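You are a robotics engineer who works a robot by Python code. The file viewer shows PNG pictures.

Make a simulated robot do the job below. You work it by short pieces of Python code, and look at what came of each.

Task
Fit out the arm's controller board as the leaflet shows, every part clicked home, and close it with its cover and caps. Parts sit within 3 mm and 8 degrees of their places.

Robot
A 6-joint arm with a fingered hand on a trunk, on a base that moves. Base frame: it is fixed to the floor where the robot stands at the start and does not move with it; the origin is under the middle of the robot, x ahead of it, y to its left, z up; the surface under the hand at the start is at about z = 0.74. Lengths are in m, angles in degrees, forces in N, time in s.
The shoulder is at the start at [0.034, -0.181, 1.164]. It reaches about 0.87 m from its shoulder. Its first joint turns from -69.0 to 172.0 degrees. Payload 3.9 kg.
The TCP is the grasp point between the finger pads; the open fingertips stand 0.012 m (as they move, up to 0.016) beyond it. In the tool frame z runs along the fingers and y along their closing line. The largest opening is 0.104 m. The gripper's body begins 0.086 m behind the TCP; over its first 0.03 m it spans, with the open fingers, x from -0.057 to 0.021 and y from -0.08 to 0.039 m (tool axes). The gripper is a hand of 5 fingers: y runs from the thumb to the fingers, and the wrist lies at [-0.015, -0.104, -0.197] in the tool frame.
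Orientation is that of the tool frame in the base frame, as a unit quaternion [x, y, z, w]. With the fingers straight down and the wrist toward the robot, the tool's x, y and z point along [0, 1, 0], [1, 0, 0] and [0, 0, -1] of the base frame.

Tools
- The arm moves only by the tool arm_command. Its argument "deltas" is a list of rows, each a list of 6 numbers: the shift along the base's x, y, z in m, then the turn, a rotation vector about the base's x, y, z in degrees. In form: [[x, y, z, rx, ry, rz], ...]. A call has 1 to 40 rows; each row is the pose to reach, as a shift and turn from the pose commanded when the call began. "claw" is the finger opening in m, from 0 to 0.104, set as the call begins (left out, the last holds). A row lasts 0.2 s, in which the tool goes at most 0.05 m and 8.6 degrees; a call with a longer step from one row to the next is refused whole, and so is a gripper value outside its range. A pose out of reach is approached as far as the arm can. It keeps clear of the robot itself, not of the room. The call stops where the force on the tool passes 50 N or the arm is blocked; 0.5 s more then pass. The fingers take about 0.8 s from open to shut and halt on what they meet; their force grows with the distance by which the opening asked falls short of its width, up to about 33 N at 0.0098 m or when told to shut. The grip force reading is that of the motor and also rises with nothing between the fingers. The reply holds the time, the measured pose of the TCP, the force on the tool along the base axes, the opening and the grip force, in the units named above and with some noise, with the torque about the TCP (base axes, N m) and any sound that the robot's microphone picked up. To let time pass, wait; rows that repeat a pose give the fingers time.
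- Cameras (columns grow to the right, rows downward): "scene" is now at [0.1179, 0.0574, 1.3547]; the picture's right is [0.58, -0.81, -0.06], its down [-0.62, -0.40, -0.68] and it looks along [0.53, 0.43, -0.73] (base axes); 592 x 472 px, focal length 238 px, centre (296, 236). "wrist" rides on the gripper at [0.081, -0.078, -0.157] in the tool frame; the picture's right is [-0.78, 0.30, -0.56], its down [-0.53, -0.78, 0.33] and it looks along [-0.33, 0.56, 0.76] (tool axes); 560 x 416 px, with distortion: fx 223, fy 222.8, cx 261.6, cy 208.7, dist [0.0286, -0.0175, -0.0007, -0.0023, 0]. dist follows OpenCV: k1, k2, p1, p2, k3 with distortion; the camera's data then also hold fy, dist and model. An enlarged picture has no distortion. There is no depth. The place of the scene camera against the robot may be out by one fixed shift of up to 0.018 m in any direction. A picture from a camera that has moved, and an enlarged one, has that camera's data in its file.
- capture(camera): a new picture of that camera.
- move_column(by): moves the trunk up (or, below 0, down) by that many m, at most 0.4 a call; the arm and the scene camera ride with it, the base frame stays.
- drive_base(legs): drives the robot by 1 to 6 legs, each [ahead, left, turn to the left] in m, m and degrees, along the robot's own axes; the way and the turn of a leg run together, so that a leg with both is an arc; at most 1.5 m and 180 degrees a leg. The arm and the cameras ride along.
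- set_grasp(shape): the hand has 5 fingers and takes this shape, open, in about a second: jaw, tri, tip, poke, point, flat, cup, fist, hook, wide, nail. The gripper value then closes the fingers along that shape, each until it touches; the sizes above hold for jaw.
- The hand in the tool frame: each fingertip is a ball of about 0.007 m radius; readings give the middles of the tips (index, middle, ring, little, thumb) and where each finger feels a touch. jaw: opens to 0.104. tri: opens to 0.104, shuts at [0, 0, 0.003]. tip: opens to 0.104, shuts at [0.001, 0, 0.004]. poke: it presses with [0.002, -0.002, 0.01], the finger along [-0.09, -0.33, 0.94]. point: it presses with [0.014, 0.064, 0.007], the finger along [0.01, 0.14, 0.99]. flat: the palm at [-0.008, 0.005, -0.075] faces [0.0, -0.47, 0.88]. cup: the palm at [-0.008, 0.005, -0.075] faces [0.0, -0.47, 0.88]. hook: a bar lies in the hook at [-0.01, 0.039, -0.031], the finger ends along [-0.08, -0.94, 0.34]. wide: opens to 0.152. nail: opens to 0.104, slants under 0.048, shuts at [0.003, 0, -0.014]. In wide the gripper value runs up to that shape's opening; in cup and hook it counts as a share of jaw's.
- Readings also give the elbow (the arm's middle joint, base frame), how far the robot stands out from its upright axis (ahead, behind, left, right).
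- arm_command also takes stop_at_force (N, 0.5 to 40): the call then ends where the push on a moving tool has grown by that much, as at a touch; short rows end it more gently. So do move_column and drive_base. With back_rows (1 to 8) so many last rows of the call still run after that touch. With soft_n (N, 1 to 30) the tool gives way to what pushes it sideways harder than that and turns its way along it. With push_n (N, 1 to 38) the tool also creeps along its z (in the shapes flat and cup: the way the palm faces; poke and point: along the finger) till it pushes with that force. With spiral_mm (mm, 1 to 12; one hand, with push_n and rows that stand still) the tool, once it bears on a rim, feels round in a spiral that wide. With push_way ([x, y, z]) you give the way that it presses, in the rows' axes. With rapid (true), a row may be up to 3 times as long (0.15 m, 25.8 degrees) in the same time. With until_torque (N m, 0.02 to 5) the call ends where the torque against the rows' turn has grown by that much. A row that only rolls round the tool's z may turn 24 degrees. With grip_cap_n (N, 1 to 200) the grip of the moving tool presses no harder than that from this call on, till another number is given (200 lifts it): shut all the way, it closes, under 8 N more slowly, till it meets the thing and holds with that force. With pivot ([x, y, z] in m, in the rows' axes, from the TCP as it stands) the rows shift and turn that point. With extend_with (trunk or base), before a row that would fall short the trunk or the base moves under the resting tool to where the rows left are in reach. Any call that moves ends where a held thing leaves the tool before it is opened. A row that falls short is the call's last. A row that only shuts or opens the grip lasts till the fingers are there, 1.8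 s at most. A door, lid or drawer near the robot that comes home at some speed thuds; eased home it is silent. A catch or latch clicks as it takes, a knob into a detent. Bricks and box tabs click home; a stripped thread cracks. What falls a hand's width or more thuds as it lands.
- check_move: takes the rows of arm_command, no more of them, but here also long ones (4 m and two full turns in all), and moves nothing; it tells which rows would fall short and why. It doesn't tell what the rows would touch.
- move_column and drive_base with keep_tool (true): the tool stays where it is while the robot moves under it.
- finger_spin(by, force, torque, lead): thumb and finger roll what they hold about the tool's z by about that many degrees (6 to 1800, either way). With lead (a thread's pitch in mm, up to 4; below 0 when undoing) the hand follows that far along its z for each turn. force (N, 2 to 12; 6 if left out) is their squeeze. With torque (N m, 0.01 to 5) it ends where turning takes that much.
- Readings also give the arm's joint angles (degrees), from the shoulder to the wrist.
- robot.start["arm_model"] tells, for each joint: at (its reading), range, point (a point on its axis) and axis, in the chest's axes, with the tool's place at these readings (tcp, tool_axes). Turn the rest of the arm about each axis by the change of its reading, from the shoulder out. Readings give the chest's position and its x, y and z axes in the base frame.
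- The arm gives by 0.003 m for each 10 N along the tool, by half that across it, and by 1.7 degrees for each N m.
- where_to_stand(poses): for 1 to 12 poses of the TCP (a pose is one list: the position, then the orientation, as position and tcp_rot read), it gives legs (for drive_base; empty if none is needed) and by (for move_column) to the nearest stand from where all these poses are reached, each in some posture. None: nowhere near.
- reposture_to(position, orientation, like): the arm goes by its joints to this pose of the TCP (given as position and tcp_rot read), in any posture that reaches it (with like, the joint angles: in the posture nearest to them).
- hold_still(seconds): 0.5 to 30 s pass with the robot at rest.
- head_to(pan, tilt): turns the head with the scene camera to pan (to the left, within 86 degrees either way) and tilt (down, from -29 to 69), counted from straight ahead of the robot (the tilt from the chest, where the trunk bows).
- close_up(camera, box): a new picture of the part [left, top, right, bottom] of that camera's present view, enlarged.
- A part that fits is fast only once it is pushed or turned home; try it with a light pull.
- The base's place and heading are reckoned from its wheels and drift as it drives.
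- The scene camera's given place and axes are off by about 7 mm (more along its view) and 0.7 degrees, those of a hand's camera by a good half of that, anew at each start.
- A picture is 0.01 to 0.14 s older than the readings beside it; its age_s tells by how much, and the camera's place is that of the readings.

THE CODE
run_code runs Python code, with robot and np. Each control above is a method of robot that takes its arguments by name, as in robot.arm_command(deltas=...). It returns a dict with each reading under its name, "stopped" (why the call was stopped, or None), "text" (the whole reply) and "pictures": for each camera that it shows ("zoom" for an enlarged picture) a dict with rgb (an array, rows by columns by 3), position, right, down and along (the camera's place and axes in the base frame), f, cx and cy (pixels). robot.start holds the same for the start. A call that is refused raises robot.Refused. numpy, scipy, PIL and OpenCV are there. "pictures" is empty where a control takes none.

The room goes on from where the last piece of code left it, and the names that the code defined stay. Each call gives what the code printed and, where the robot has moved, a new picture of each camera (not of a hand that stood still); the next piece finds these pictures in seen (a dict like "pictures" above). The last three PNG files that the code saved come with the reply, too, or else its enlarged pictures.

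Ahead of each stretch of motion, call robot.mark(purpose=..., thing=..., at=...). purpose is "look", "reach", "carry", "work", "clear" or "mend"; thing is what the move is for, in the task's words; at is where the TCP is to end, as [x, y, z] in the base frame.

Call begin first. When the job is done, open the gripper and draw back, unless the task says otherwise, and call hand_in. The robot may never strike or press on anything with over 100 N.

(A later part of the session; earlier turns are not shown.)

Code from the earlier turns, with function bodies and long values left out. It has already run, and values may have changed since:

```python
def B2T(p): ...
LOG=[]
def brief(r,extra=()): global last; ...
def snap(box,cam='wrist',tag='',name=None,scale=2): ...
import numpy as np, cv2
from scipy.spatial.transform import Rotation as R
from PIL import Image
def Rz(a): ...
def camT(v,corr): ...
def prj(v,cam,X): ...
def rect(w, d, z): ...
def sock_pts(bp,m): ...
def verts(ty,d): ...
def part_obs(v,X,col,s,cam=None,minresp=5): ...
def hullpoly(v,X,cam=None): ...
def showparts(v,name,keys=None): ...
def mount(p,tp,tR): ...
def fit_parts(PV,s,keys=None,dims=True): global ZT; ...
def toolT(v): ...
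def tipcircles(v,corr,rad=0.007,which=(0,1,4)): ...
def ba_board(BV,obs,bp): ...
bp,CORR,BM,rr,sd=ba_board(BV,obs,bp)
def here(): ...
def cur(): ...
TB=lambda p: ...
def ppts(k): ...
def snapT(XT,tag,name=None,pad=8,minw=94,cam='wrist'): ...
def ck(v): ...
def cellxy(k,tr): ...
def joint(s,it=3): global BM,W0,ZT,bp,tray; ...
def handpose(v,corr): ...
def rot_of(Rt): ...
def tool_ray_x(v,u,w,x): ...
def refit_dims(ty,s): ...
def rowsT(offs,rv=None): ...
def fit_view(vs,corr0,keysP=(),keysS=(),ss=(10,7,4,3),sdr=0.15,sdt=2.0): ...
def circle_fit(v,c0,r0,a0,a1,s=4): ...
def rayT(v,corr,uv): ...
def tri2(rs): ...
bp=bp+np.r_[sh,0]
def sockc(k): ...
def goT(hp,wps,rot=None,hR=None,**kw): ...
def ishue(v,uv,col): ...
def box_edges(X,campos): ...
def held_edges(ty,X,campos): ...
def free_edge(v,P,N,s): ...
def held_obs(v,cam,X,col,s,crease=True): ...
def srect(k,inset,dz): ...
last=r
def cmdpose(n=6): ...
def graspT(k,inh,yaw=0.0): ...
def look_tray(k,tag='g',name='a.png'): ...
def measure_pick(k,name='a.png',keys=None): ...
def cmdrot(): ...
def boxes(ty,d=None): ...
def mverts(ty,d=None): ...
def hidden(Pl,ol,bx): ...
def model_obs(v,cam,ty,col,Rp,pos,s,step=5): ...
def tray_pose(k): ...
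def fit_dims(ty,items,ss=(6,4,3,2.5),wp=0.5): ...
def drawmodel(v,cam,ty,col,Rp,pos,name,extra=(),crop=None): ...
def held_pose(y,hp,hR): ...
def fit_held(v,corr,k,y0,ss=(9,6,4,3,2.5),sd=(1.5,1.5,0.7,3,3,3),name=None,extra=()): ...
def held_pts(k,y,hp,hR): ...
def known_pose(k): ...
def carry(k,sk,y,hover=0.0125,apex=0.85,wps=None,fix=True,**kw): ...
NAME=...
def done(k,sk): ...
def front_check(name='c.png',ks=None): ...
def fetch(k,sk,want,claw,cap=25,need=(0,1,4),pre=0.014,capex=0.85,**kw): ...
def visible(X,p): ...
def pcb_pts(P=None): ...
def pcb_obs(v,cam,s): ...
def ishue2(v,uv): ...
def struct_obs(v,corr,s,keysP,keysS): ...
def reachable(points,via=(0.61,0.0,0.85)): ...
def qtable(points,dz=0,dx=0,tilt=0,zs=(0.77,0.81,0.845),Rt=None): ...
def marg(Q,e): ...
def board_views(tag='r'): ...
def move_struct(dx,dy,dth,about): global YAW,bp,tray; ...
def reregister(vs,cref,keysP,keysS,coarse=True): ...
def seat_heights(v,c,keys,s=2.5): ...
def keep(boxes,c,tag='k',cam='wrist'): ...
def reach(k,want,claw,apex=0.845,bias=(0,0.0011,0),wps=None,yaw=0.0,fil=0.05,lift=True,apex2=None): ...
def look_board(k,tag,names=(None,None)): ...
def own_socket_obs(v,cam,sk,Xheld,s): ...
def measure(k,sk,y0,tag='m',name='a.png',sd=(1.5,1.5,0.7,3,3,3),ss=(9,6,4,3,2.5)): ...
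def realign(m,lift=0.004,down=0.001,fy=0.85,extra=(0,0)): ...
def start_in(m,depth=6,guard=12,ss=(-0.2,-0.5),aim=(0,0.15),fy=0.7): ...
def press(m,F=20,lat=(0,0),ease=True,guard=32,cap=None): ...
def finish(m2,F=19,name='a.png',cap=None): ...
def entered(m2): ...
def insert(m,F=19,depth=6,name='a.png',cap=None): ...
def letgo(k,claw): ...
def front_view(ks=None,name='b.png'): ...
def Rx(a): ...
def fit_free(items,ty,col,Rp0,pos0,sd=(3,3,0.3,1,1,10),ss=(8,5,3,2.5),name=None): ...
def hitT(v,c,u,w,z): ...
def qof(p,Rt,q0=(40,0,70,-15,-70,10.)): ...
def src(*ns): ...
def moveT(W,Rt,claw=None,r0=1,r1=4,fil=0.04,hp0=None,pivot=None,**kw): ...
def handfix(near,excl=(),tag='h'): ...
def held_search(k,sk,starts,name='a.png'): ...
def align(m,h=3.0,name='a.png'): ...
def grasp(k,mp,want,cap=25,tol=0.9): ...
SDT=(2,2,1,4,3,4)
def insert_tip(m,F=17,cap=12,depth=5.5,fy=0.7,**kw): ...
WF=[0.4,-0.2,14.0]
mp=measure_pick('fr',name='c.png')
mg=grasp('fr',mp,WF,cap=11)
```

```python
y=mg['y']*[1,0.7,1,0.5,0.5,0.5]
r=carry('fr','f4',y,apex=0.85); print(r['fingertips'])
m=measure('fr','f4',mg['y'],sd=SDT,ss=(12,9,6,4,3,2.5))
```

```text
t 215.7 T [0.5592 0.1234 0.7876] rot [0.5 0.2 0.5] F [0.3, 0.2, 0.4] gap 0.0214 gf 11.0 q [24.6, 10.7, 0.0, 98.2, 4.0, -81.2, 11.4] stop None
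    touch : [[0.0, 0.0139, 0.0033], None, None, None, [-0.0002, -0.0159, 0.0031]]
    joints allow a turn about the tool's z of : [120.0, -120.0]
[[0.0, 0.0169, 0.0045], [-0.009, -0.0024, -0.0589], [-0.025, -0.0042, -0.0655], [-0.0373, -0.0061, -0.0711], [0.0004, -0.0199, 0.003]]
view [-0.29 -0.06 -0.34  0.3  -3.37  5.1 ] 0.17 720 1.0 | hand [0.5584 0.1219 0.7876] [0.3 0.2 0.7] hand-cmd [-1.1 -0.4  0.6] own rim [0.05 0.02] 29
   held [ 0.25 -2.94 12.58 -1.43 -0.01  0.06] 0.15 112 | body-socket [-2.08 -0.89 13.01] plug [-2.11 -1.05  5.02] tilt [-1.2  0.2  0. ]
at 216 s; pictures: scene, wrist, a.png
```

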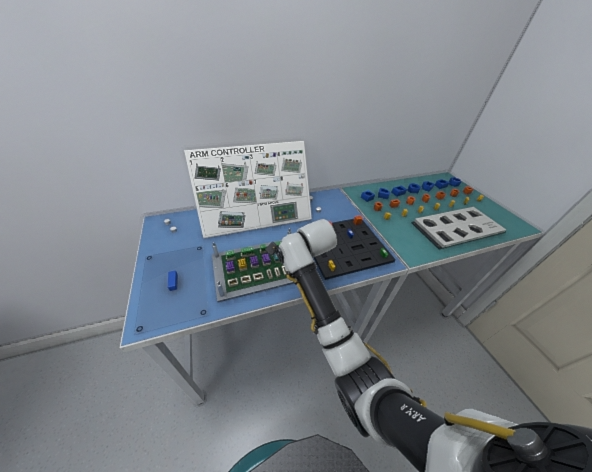

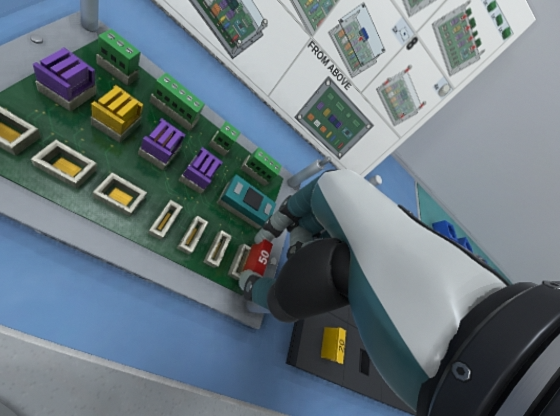

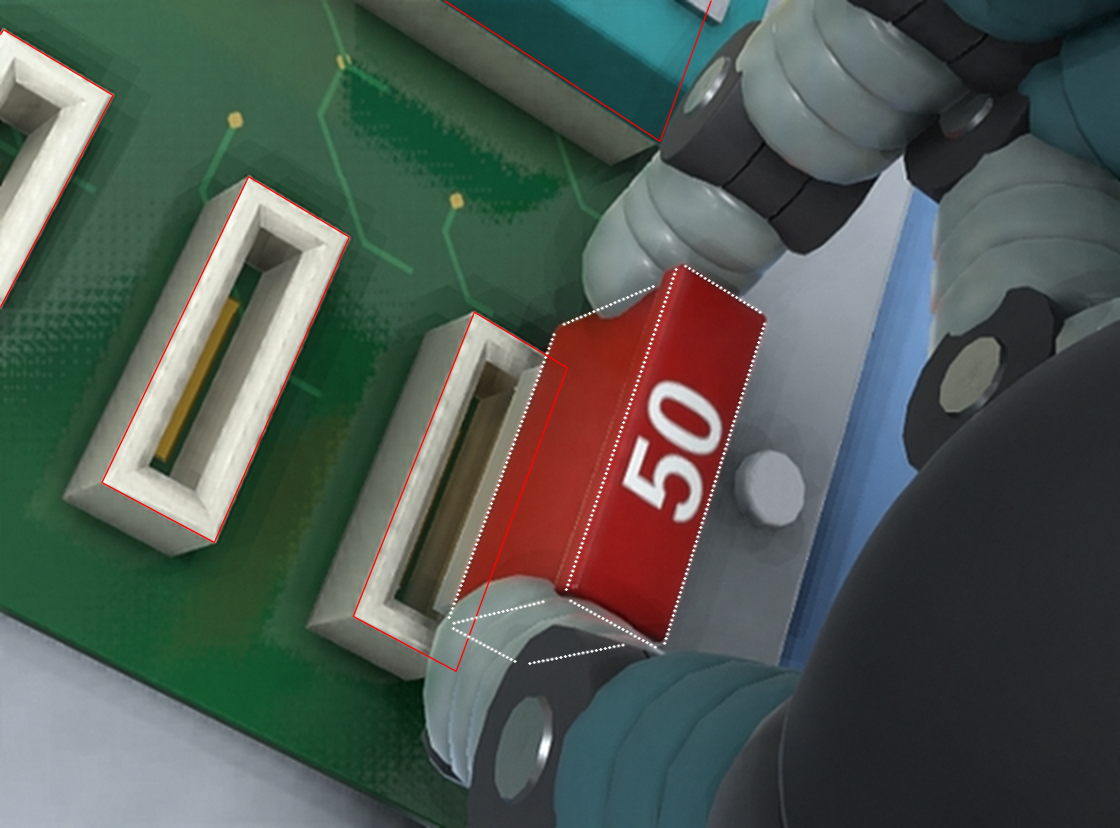

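```python
m,ok=insert_tip(m,depth=4.5); print(last['fingertips'])
```

```text
t 217.4 T [0.5622 0.1232 0.7831] rot [0.5 0.1 0.5] F [-1.3, 0.2, 1.5] gap 0.0212 gf 10.8 q [24.8, 10.5, 0.0, 97.1, 3.8, -80.2, 11.3] stop stopped in row 5: the force on the tool changed by as much as was asked; the commanded pose now lies on the row's line, as far along as the tool got
    touch : [[0.0, 0.0137, 0.0046], None, None, None, [-0.0001, -0.0152, 0.0033]]
    joints allow a turn about the tool's z of : [140.0, -120.0]
    stopped in row 5 : the force on the tool changed by as much as was asked; the commanded pose now lies on the row's line, as far along as the tool got
F table [-1.2  0.6  1.5]
view [-0.21 -0.15 -0.3   1.03 -4.11  4.2 ] 0.18 706 0.99 | hand [0.5608 0.1228 0.7834] [0.3 0.1 0.6] hand-cmd [-0.7 -0.9  1.2] own rim [0.05 0.03] 25
   held [ 0.1  -2.56 13.33  0.5  -0.31 -0.1 ] 0.23 97 | body-socket [ 0.66 -0.18  8.02] plug [ 0.7  -0.07  0.02] tilt [ 0.8 -0.2 -0.1]
NOT ENTERED
[[0.0, 0.0169, 0.0045], [-0.009, -0.0024, -0.0589], [-0.025, -0.0042, -0.0655], [-0.0373, -0.0061, -0.0711], [0.0001, -0.0215, 0.0028]]
at 217 s; pictures: scene, wrist, c.png
```

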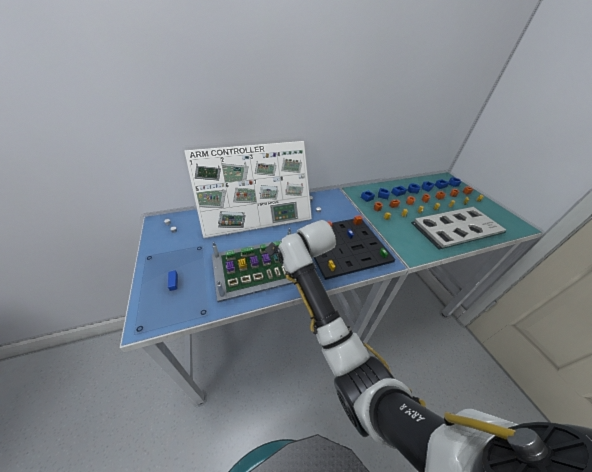

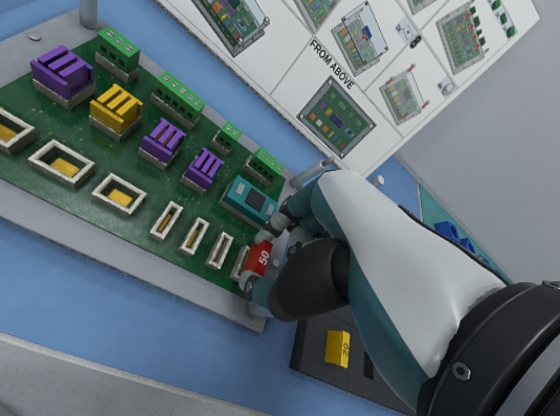

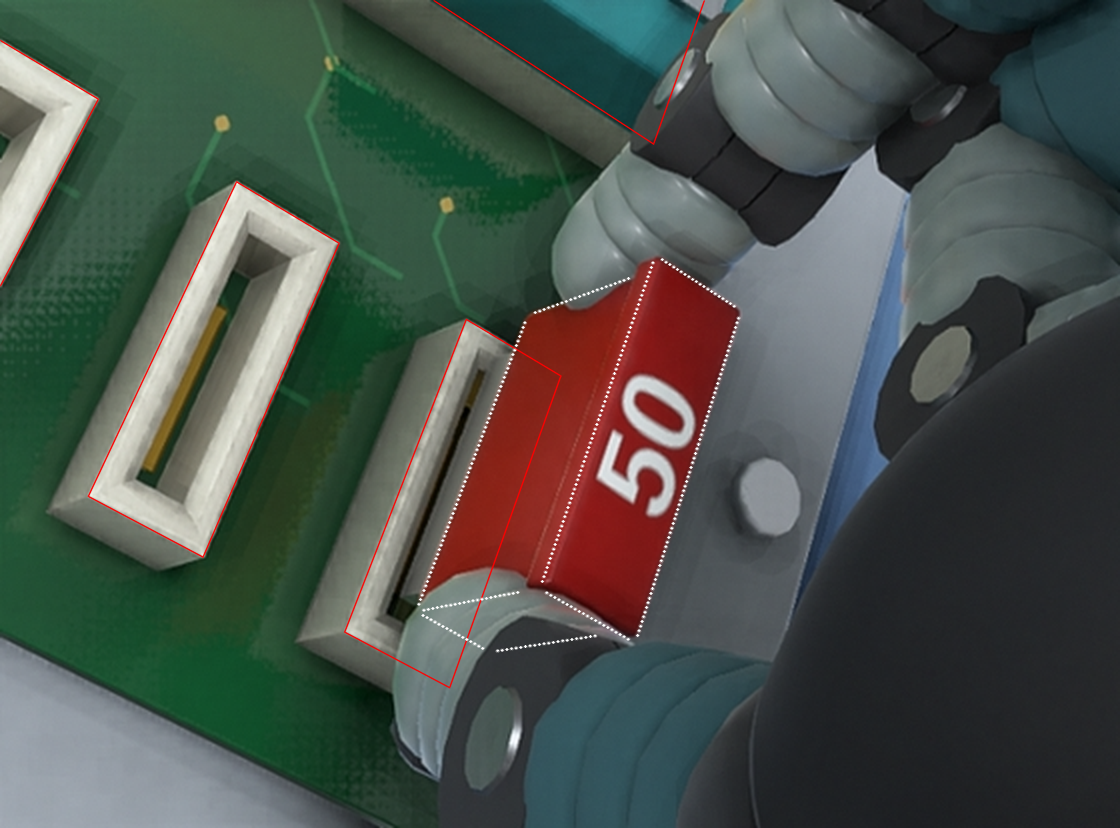

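```python
def nudge(m,sh,depth=5.0,guard=8,up=0.0012):
    sh=np.array(sh)*1e-3; z0=(m['hp']-m['cp'])[2]; dz=z0-(m['plug'][2]+depth)*1e-3
    offs=[np.r_[sh*0.7,max(z0,0)+up*0.5],np.r_[sh,max(z0,0)]]+[np.r_[sh,z] for z in np.linspace(z0,dz,4)[1:]]
    r=robot.arm_command(deltas=rowsT(offs),stop_at_force=guard); brief(r); print('F table',B2T(r['force']).round(1))
    return measure(m['k'],m['sk'],m['y'],sd=SDT,name='c.png',ss=(10,7,5,3,2.5))
m=nudge(m,(-1.0,0.0))
if entered(m): m,ok=finish(m,17,'a.png',12)
```

```text
t 218.9 T [0.5613 0.1243 0.7826] rot [ 0.3 -0.   0.4] F [-1.1, 0.2, 7.4] gap 0.0212 gf 11.3 q [24.5, 10.5, 0.0, 97.1, 3.8, -79.7, 11.3] stop None
    touch : [[0.0005, 0.0138, 0.0041], None, None, None, [0.0001, -0.0145, 0.0026]]
    joints allow a turn about the tool's z of : [140.0, -120.0]
F table [-1.   0.5  7.4]
view [-0.22  0.   -0.35  1.18 -4.04  6.23] 0.16 699 1.0 | hand [0.56   0.1225 0.782 ] [ 0.3 -0.1  0.6] hand-cmd [-0.4 -1.3  3.6] own rim [-0.02  0.03] 25
   held [-0.42 -1.55 14.05  3.11 -0.43 -0.35] 0.23 112 | body-socket [ 1.   -0.95  5.9 ] plug [ 1.07 -0.47 -2.09] tilt [ 3.5 -0.5 -0.4]
at 219 s; pictures: scene, wrist, c.png
```

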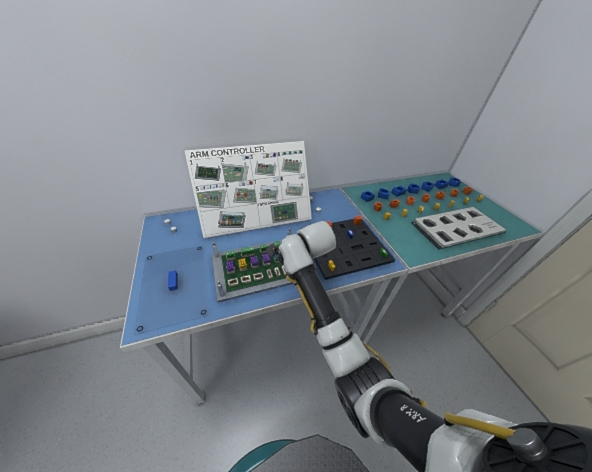

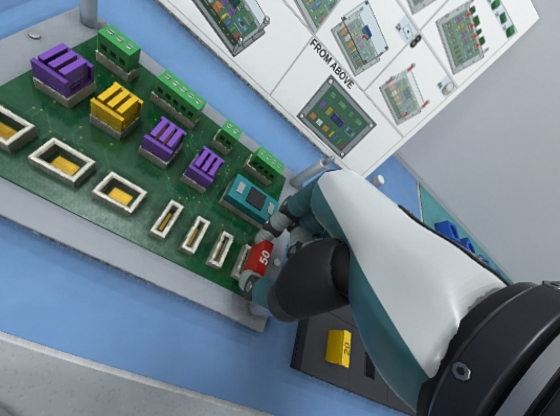

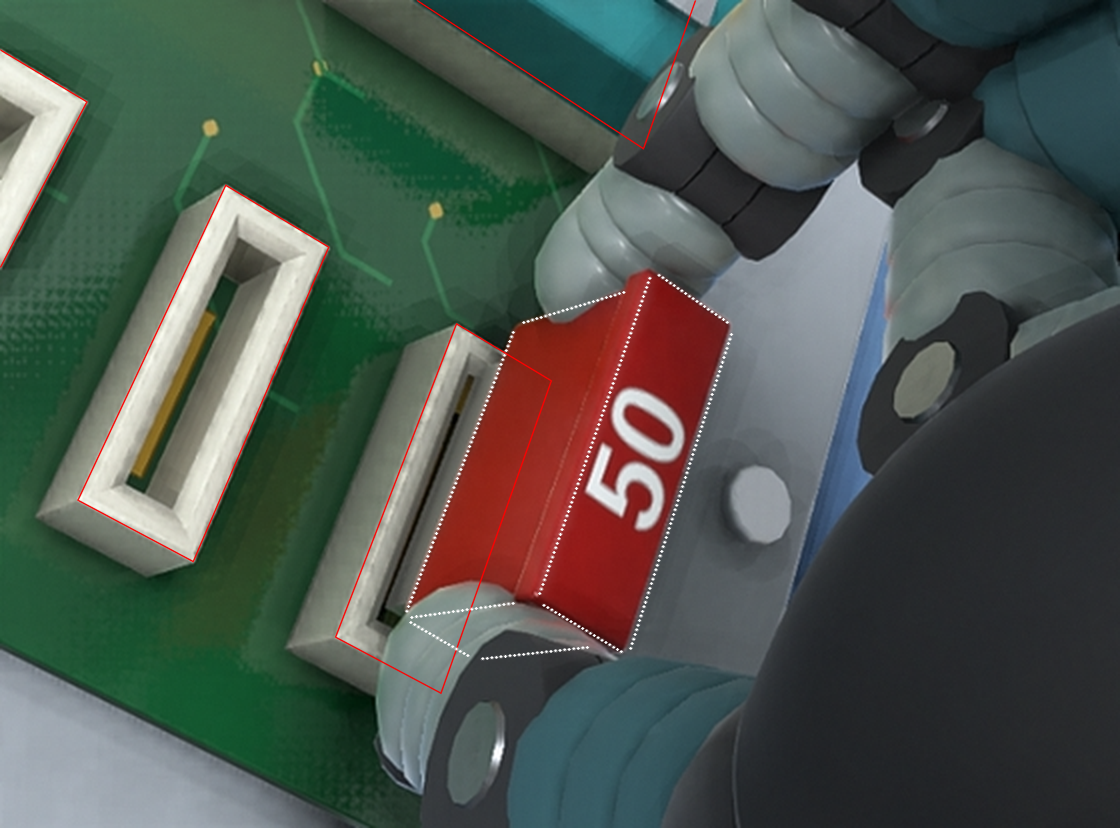

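```python
robot.mark(purpose='mend',thing='red fuse, square it in the socket mouth',at=[float(x) for x in TB(m['hp']-m['err']*1e-3)])
r=robot.arm_command(deltas=rowsT([[0,0,0.003],[-0.0005,0.0005,0.0058],[-0.0005,0.0005,0.0058]])); brief(r); print(r['fingertips'])
m=measure('fr','f4',m['y'],sd=SDT,ss=(10,7,5,3,2.5))
```

```text
t 219.9 T [0.5605 0.1244 0.7847] rot [0.3 0.1 0.5] F [1.0, -0.2, 0.0] gap 0.022 gf 11.1 q [24.5, 10.6, 0.0, 97.8, 3.9, -80.6, 11.4] stop None
    touch : [[0.0006, 0.0129, 0.0042], None, None, None, [-0.0007, -0.0151, 0.0017]]
    joints allow a turn about the tool's z of : [140.0, -120.0]
[[0.0, 0.0169, 0.0045], [-0.009, -0.0024, -0.0589], [-0.025, -0.0042, -0.0655], [-0.0373, -0.0061, -0.0711], [-0.0017, -0.0194, 0.0018]]
view [-0.29 -0.05 -0.39  1.04 -3.72  6.16] 0.17 755 0.99 | hand [0.559  0.1225 0.7844] [0.3 0.1 0.6] hand-cmd [-0.4 -2.   0.2] own rim [-0.01  0.01] 26
   held [-0.7  -1.38 14.96  5.12  1.25  1.52] 0.25 114 | body-socket [ 0.11 -1.24  7.42] plug [-0.1  -0.49 -0.54] tilt [5.4 1.4 1.5]
at 220 s; pictures: scene, wrist, a.png
```

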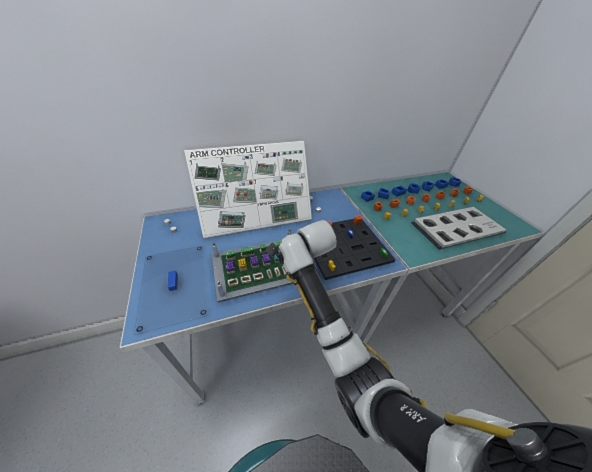

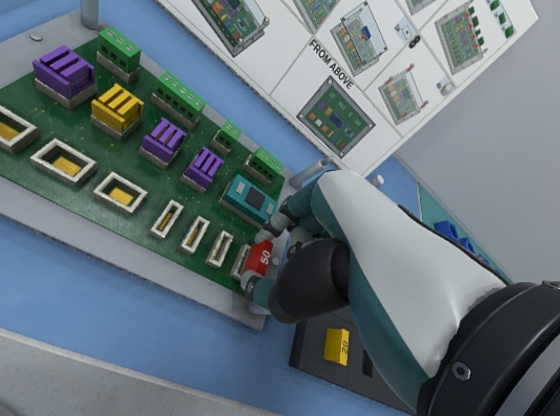

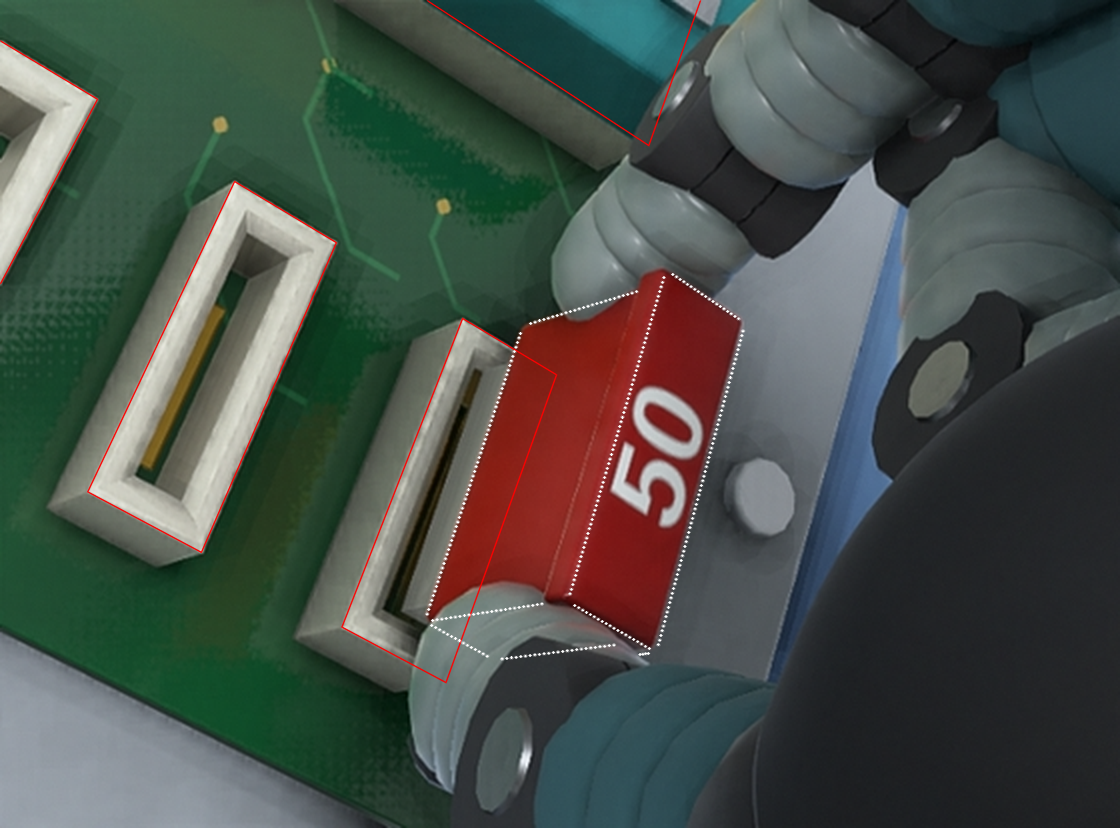

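```python
v=m['vs'][0]; c=m['c']; hp,hR=m['hp'],m['hR']; cam=camT(v,c)
for zz in (12.6,13.3,14.0):
    y0=np.array([0.2,-2.4,zz,2,0,0]); y,e,n,sg=fit_held(v,c,'fr',y0,sd=(2,2,0.05,5,3,3),ss=(8,6,4,3,2.5))
    Xh,Rp=held_pts('fr',y,hp,hR); tilt=np.degrees(R.from_matrix(Rp@Rz(-bp[3])).as_rotvec()); plug=hp+hR@y[:3]*1e-3+Rp@[0,0,-0.008]
    print(zz,y.round(2),round(e,2),n,'plug',((plug-sockc('f4'))*1e3).round(2),'tilt',tilt.round(1))
    if zz==13.3: yk,Rk=y,Rp
pos=hp+hR@yk[:3]*1e-3
PL=np.r_[rect(4.0,23.1,0),rect(4.0,23.1,-8)]*1e-3
z=snapT(np.r_[sock_pts(bp,BM['f4']),sock_pts(bp,BM['f4'])+[0,0,0.02]],'x',minw=70,pad=3)
camz=camT(z,c)
im=Image.fromarray(z['rgb']).resize((1680,1248),Image.BICUBIC); im=np.array(im)
Image.fromarray(im).save('a.png')
def poly(im,uv,col,sc=3):
    cv2.polylines(im,[np.round(((uv+.5)*sc-.5)*16).astype(np.int32)],True,col,1,cv2.LINE_AA,4)
X=PL@Rk.T+pos; poly(im,prj(z,camz,X[4:]),(0,255,255))
V=mverts('fuse')@Rk.T+pos
for i in range(4): poly(im,prj(z,camz,V[4*i:4*i+4]),(255,255,0))
S=sockc('f4'); poly(im,prj(z,camz,rect(4.9,24,-1.3)*1e-3@Rz(bp[3]).T+S),(255,0,255)); poly(im,prj(z,camz,sock_pts(bp,BM['f4'])),(255,0,0))
poly(im,prj(z,camz,rect(4.9,24,-1.3)*1e-3@Rz(bp[3]).T+sockc('f3')),(255,0,255))
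Image.fromarray(im).save('b.png')
```

```text
12.6 [ 0.28 -2.62 12.6   2.39  0.78  1.72] 0.13 89 plug [-1.27  0.09  1.8 ] tilt [2.7 0.9 1.7]
13.3 [ 0.02 -2.3  13.3   3.45  1.15  1.73] 0.45 107 plug [-1.   -0.03  1.1 ] tilt [3.8 1.3 1.7]
14.0 [-0.48 -1.92 14.   -1.15  1.12  1.43] 0.11 77 plug [-0.6  -1.16  0.39] tilt [-0.8  1.2  1.4]
at 220 s; pictures: a.png, b.png
```

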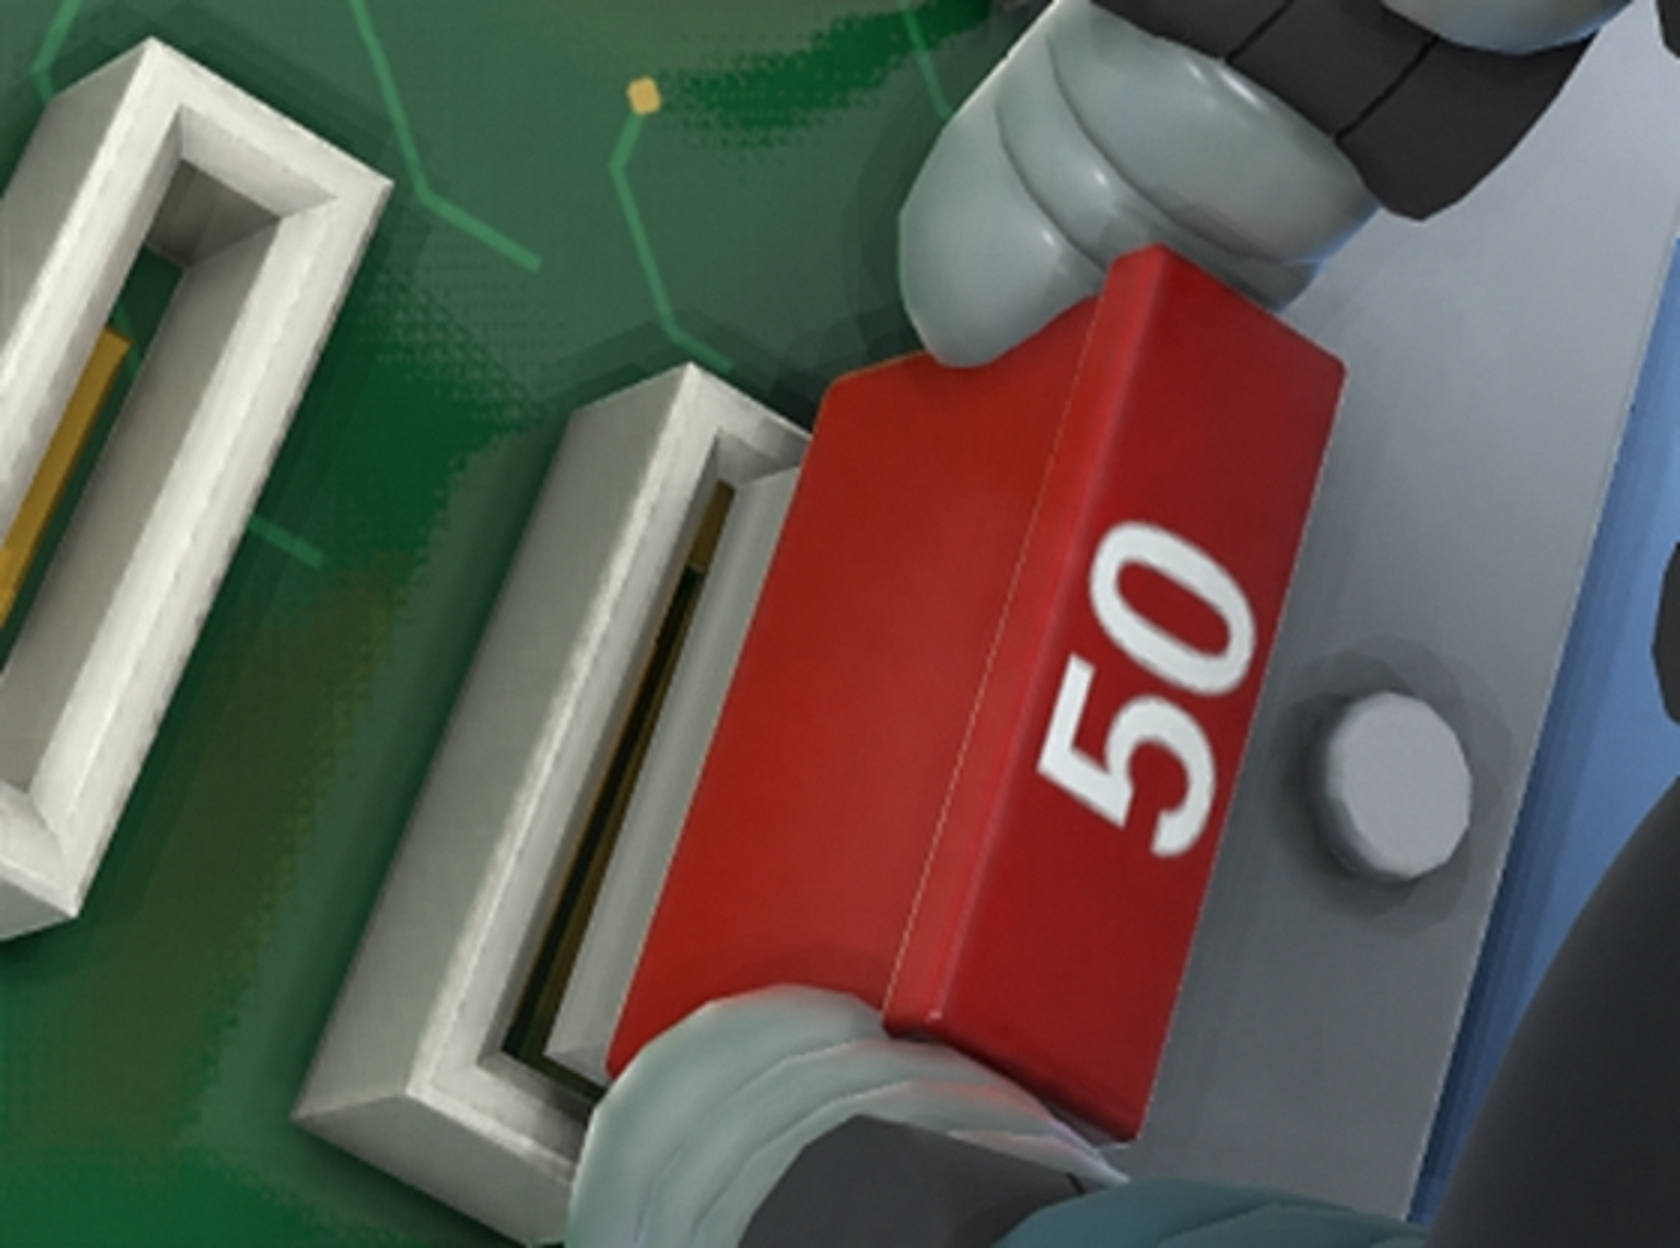

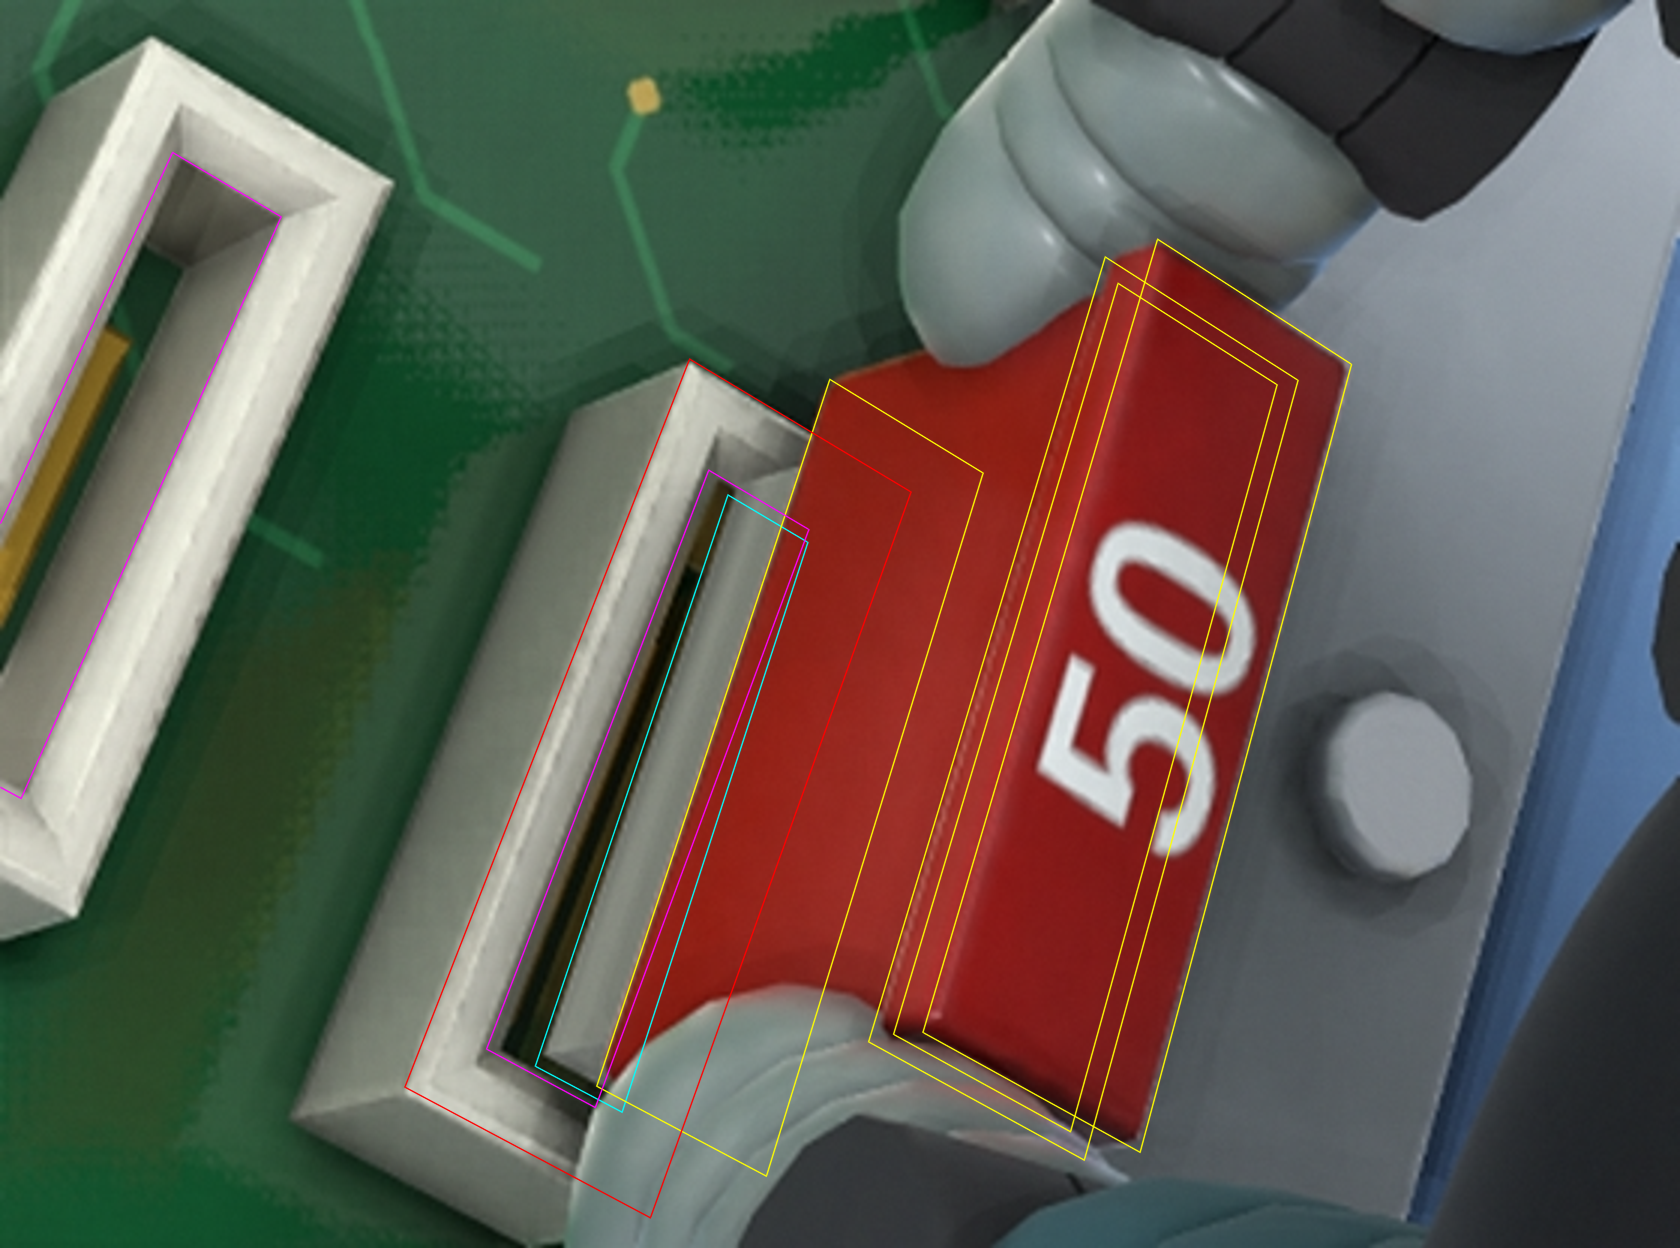

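```python
def start2(m,e,rv,ss=(-0.5,-1.0),depth=5.0,guard=6,g=1.0):
    off=(m['hp']-m['cp'])*1e3; sh=(-np.array(e[:2])+g*(off[:2]-np.array(ss)))*1e-3; dz=-(e[2]+depth)*1e-3
    piv=m['hR']@m['y'][:3]*1e-3+[0,0,-0.008]
    robot.mark(purpose='work',thing=NAME[m['k']]+' into its socket',at=[float(x) for x in TB(m['hp']-m['err']*1e-3)])
    first=min(0.001,max(0,e[2]*1e-3-0.002)); n=int(np.ceil(-(dz+first)/0.002)); zs=list(np.linspace(-first,dz,n+1))
    if e[2]<2.5: zs=[0.0]+zs
    rows=[[float(x) for x in np.r_[TB([sh[0],sh[1],z]),TB(np.array(rv,float))]] for z in zs]
    r=robot.arm_command(deltas=rows,pivot=[float(x) for x in TB(piv)],stop_at_force=guard); brief(r); print('F table',B2T(r['force']).round(1),r['fingertips']); return r
SDF=(2,2,0.05,4,3,3)
m['y']=np.array([-0.1,-2.1,13.6,3.5,1.1,1.7])
r=start2(m,(-0.3,-0.4,0.8),(-2.5,-0.8,-0.8))
m=measure('fr','f4',m['y'],sd=SDF,name='c.png',ss=(8,6,4,3,2.5))
```

```text
t 221.2 T [0.5596 0.1243 0.7814] rot [-1.8 -0.5 -0.1] F [-0.7, 0.9, 5.2] gap 0.022 gf 10.7 q [24.5, 8.8, 0.0, 96.9, -0.1, -79.6, 10.5] stop None
    touch : [[0.0002, 0.0132, 0.0042], None, None, None, [-0.0005, -0.0155, 0.0031]]
    joints allow a turn about the tool's z of : [140.0, -120.0]
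F table [-0.4  1.1  5.2] [[0.0, 0.0169, 0.0045], [-0.009, -0.0024, -0.0589], [-0.025, -0.0042, -0.0655], [-0.0373, -0.0061, -0.0711], [0.0, -0.0199, 0.0024]]
view [-0.25 -0.03 -0.37  1.36 -3.06  5.61] 0.16 696 1.0 | hand [0.5593 0.1232 0.7819] [-2.  -0.5  0.1] hand-cmd [-0.5 -1.3  3.6] own rim [-0.02  0.03] 24
   held [-0.2  -1.89 13.6   3.91  1.34  0.18] 0.23 108 | body-socket [ 0.04 -0.59  6.24] plug [-0.08 -0.32 -1.75] tilt [ 1.9  0.9 -0.4]
at 221 s; pictures: scene, wrist, c.png
```

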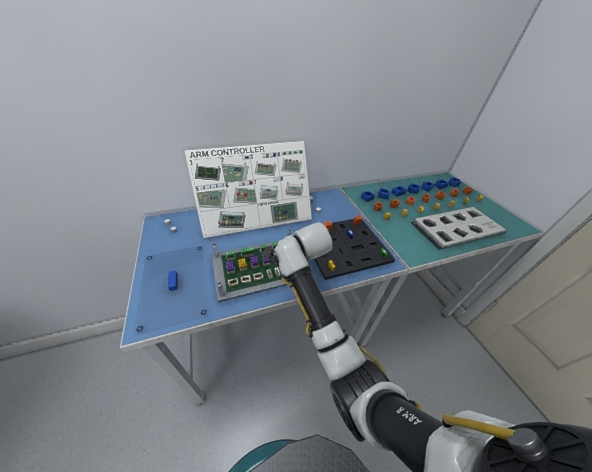

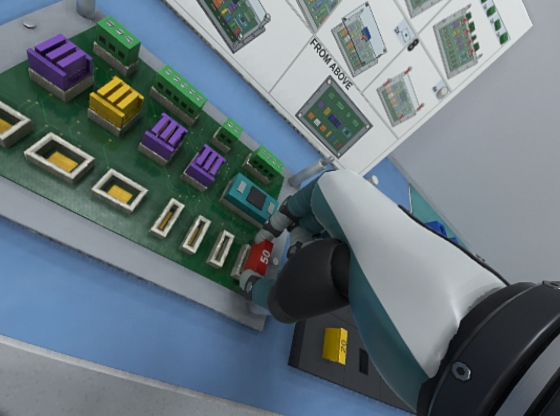

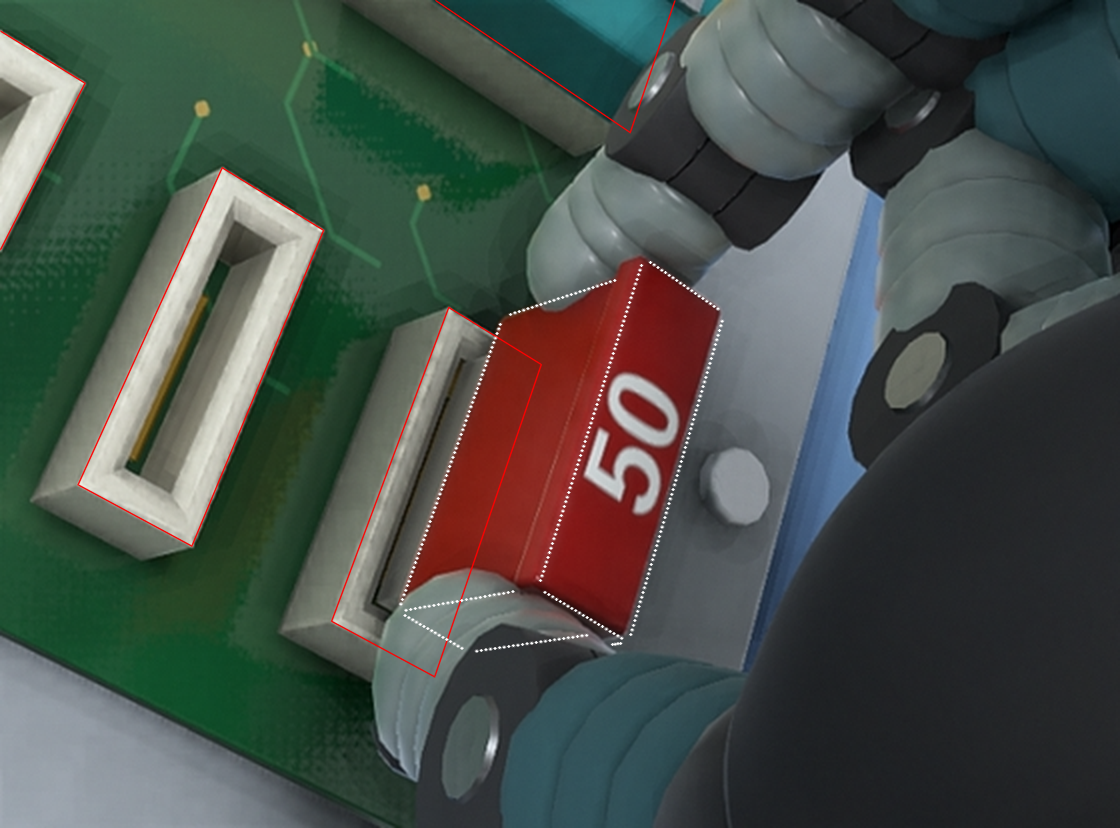

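```python
for L in LOG[-6:]: print(L['t'],B2T(L['force']).round(1),'tq',B2T(L['wrist_torque']).round(2),B2T(L['position']).round(4))
z=snapT(np.r_[sock_pts(bp,BM['f4']),sock_pts(bp,BM['f4'])+[0,0,0.02]],'x',minw=70,pad=3)
Image.fromarray(z['rgb']).resize((1680,1248),Image.BICUBIC).save('a.png')
z2=front_view(['f3','f4','mc'],name='b.png')
```

```text
213.1 [ 0.2 -0.7  0. ] tq [ 0.03 -0.02  0.  ] [ 0.5924 -0.0637  0.7691]
215.7 [0.3 0.1 0.4] tq [0.01 0.01 0.02] [0.5592 0.1234 0.7876]
217.4 [-1.2  0.6  1.5] tq [-0.01  0.    0.01] [0.5622 0.1232 0.7831]
218.9 [-1.   0.5  7.4] tq [ 0.02 -0.04 -0.02] [0.5613 0.1243 0.7826]
219.9 [ 0.9 -0.5  0. ] tq [-0.02 -0.04  0.01] [0.5605 0.1244 0.7847]
221.2 [-0.4  1.1  5.2] tq [ 0.02  0.04 -0.02] [0.5596 0.1243 0.7814]
at 221 s; pictures: a.png, b.png
```

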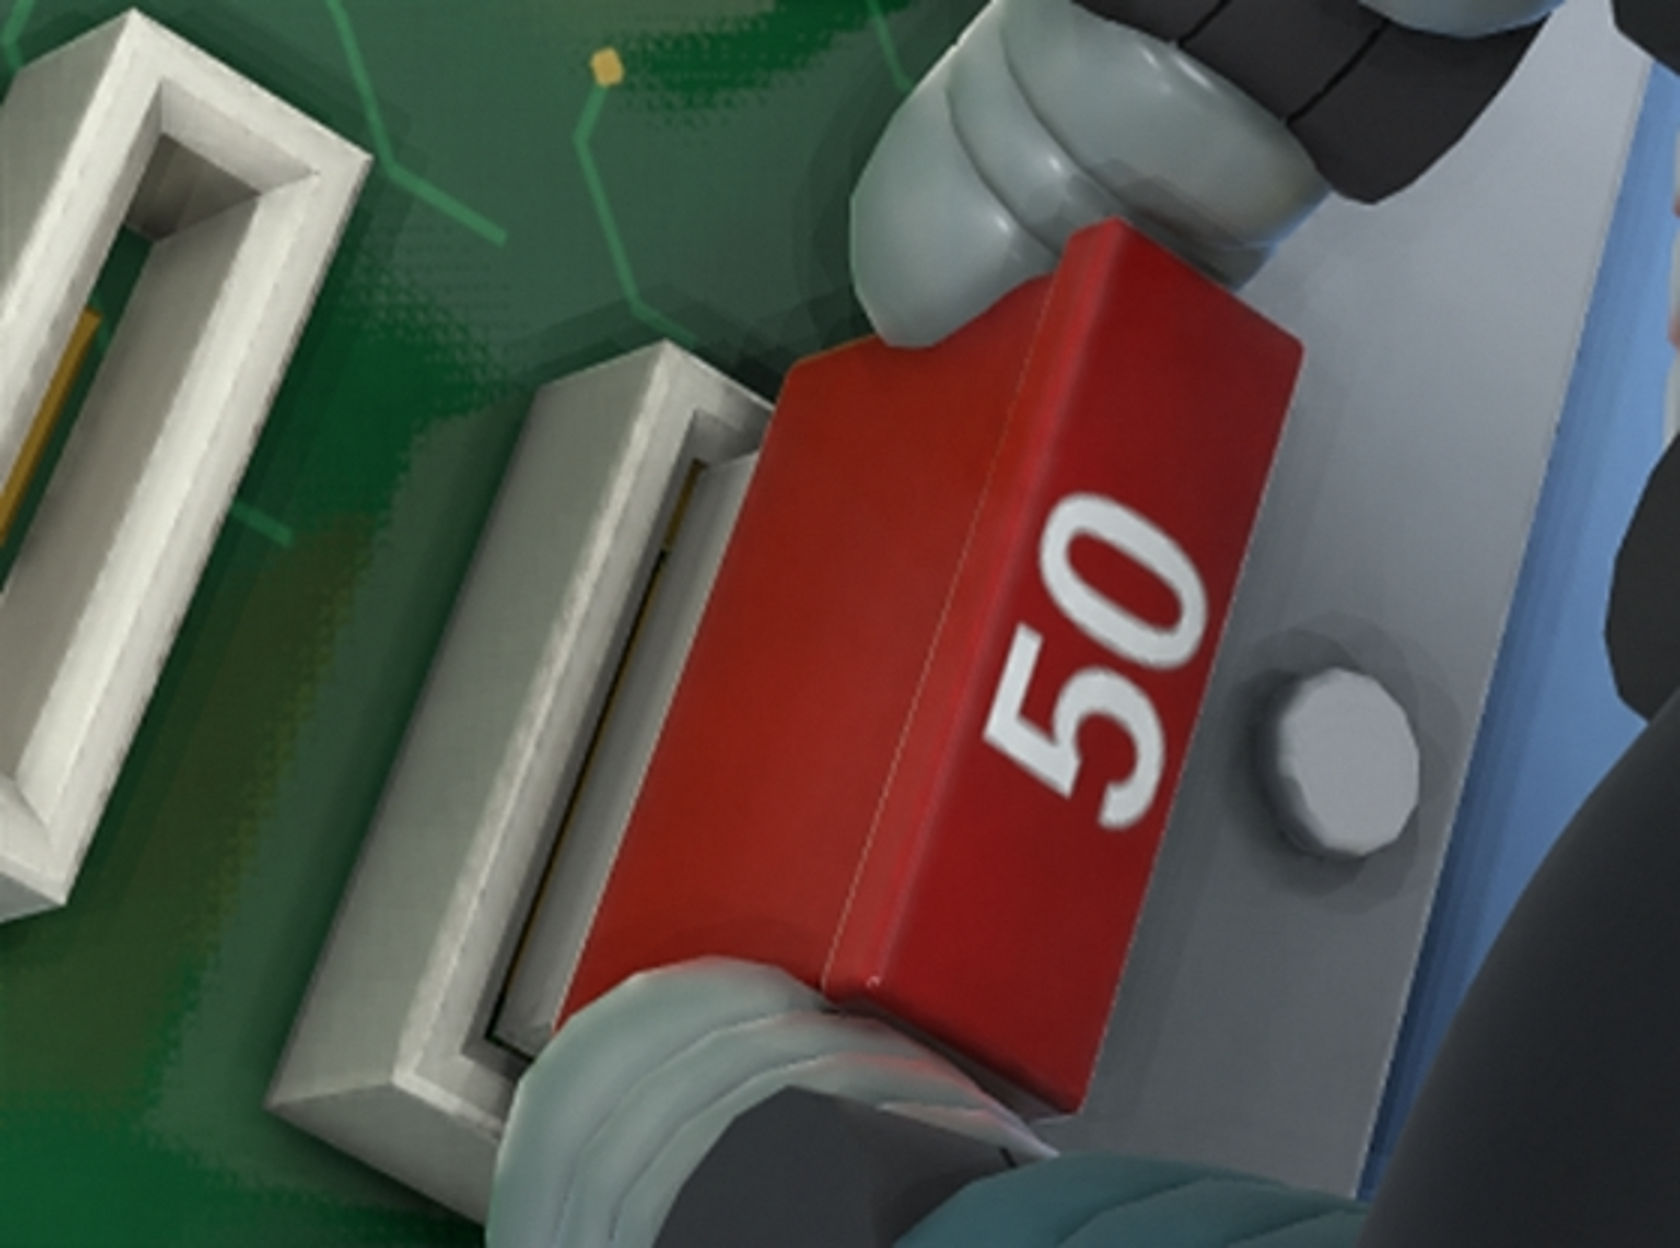

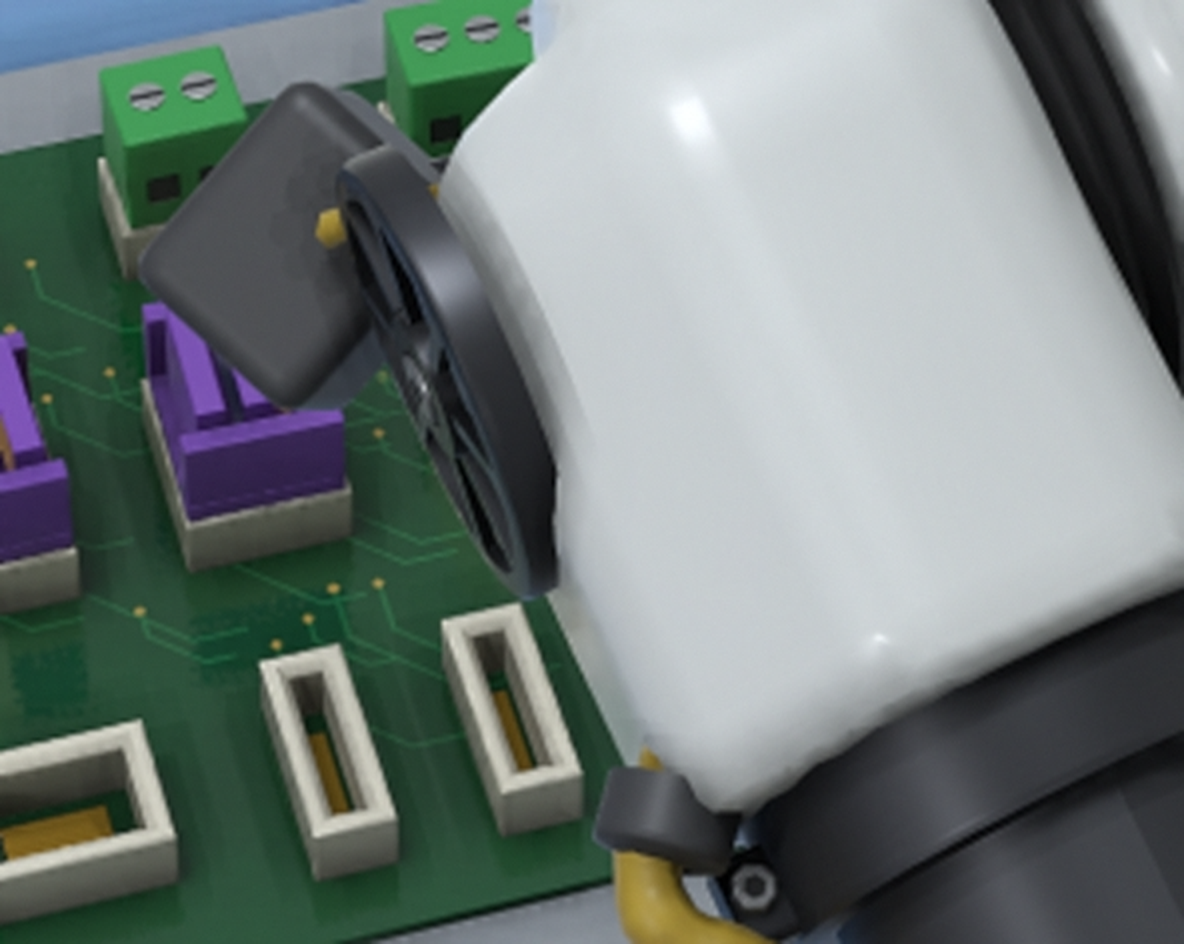

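```python
offs=[[-0.0002,0.0008,0.001],[-0.0002,0.0008,-0.001],[-0.0002,0.0006,-0.0025],[-0.0002,0.0005,-0.004],[-0.0002,0.0005,-0.004]]
r=robot.arm_command(deltas=rowsT(offs),stop_at_force=12); brief(r); print('F table',B2T(r['force']).round(1),r['fingertips'])
m=measure('fr','f4',m['y'],sd=SDF,name='c.png',ss=(8,6,4,3,2.5))
```

```text
t 222.4 T [0.5604 0.1248 0.7794] rot [-1.7 -0.6 -0.1] F [-1.5, 0.1, 9.3] gap 0.0224 gf 11.1 q [24.3, 8.6, 0.0, 96.6, -0.3, -79.0, 10.5] stop None
    touch : [[-0.0001, 0.0127, 0.0033], None, None, None, [-0.0009, -0.0148, 0.0031]]
    joints allow a turn about the tool's z of : [130.0, -120.0]
F table [-1.4  0.5  9.3] [[0.0, 0.0169, 0.0045], [-0.009, -0.0024, -0.0589], [-0.025, -0.0042, -0.0655], [-0.0373, -0.0061, -0.0711], [0.0, -0.0199, 0.0024]]
view [-0.27 -0.02 -0.32  0.55 -4.04  6.3 ] 0.19 689 0.99 | hand [0.5595 0.124  0.7797] [-2.  -0.7  0.1] hand-cmd [-0.1 -0.9  5.3] own rim [-0.01  0.12] 18
   held [-0.73 -1.66 13.6   1.76  2.2  -0.42] 0.44 109 | body-socket [ 0.48 -0.29  4.01] plug [ 0.27 -0.32 -3.98] tilt [-0.2  1.5 -1. ]
at 222 s; pictures: scene, wrist, c.png
```

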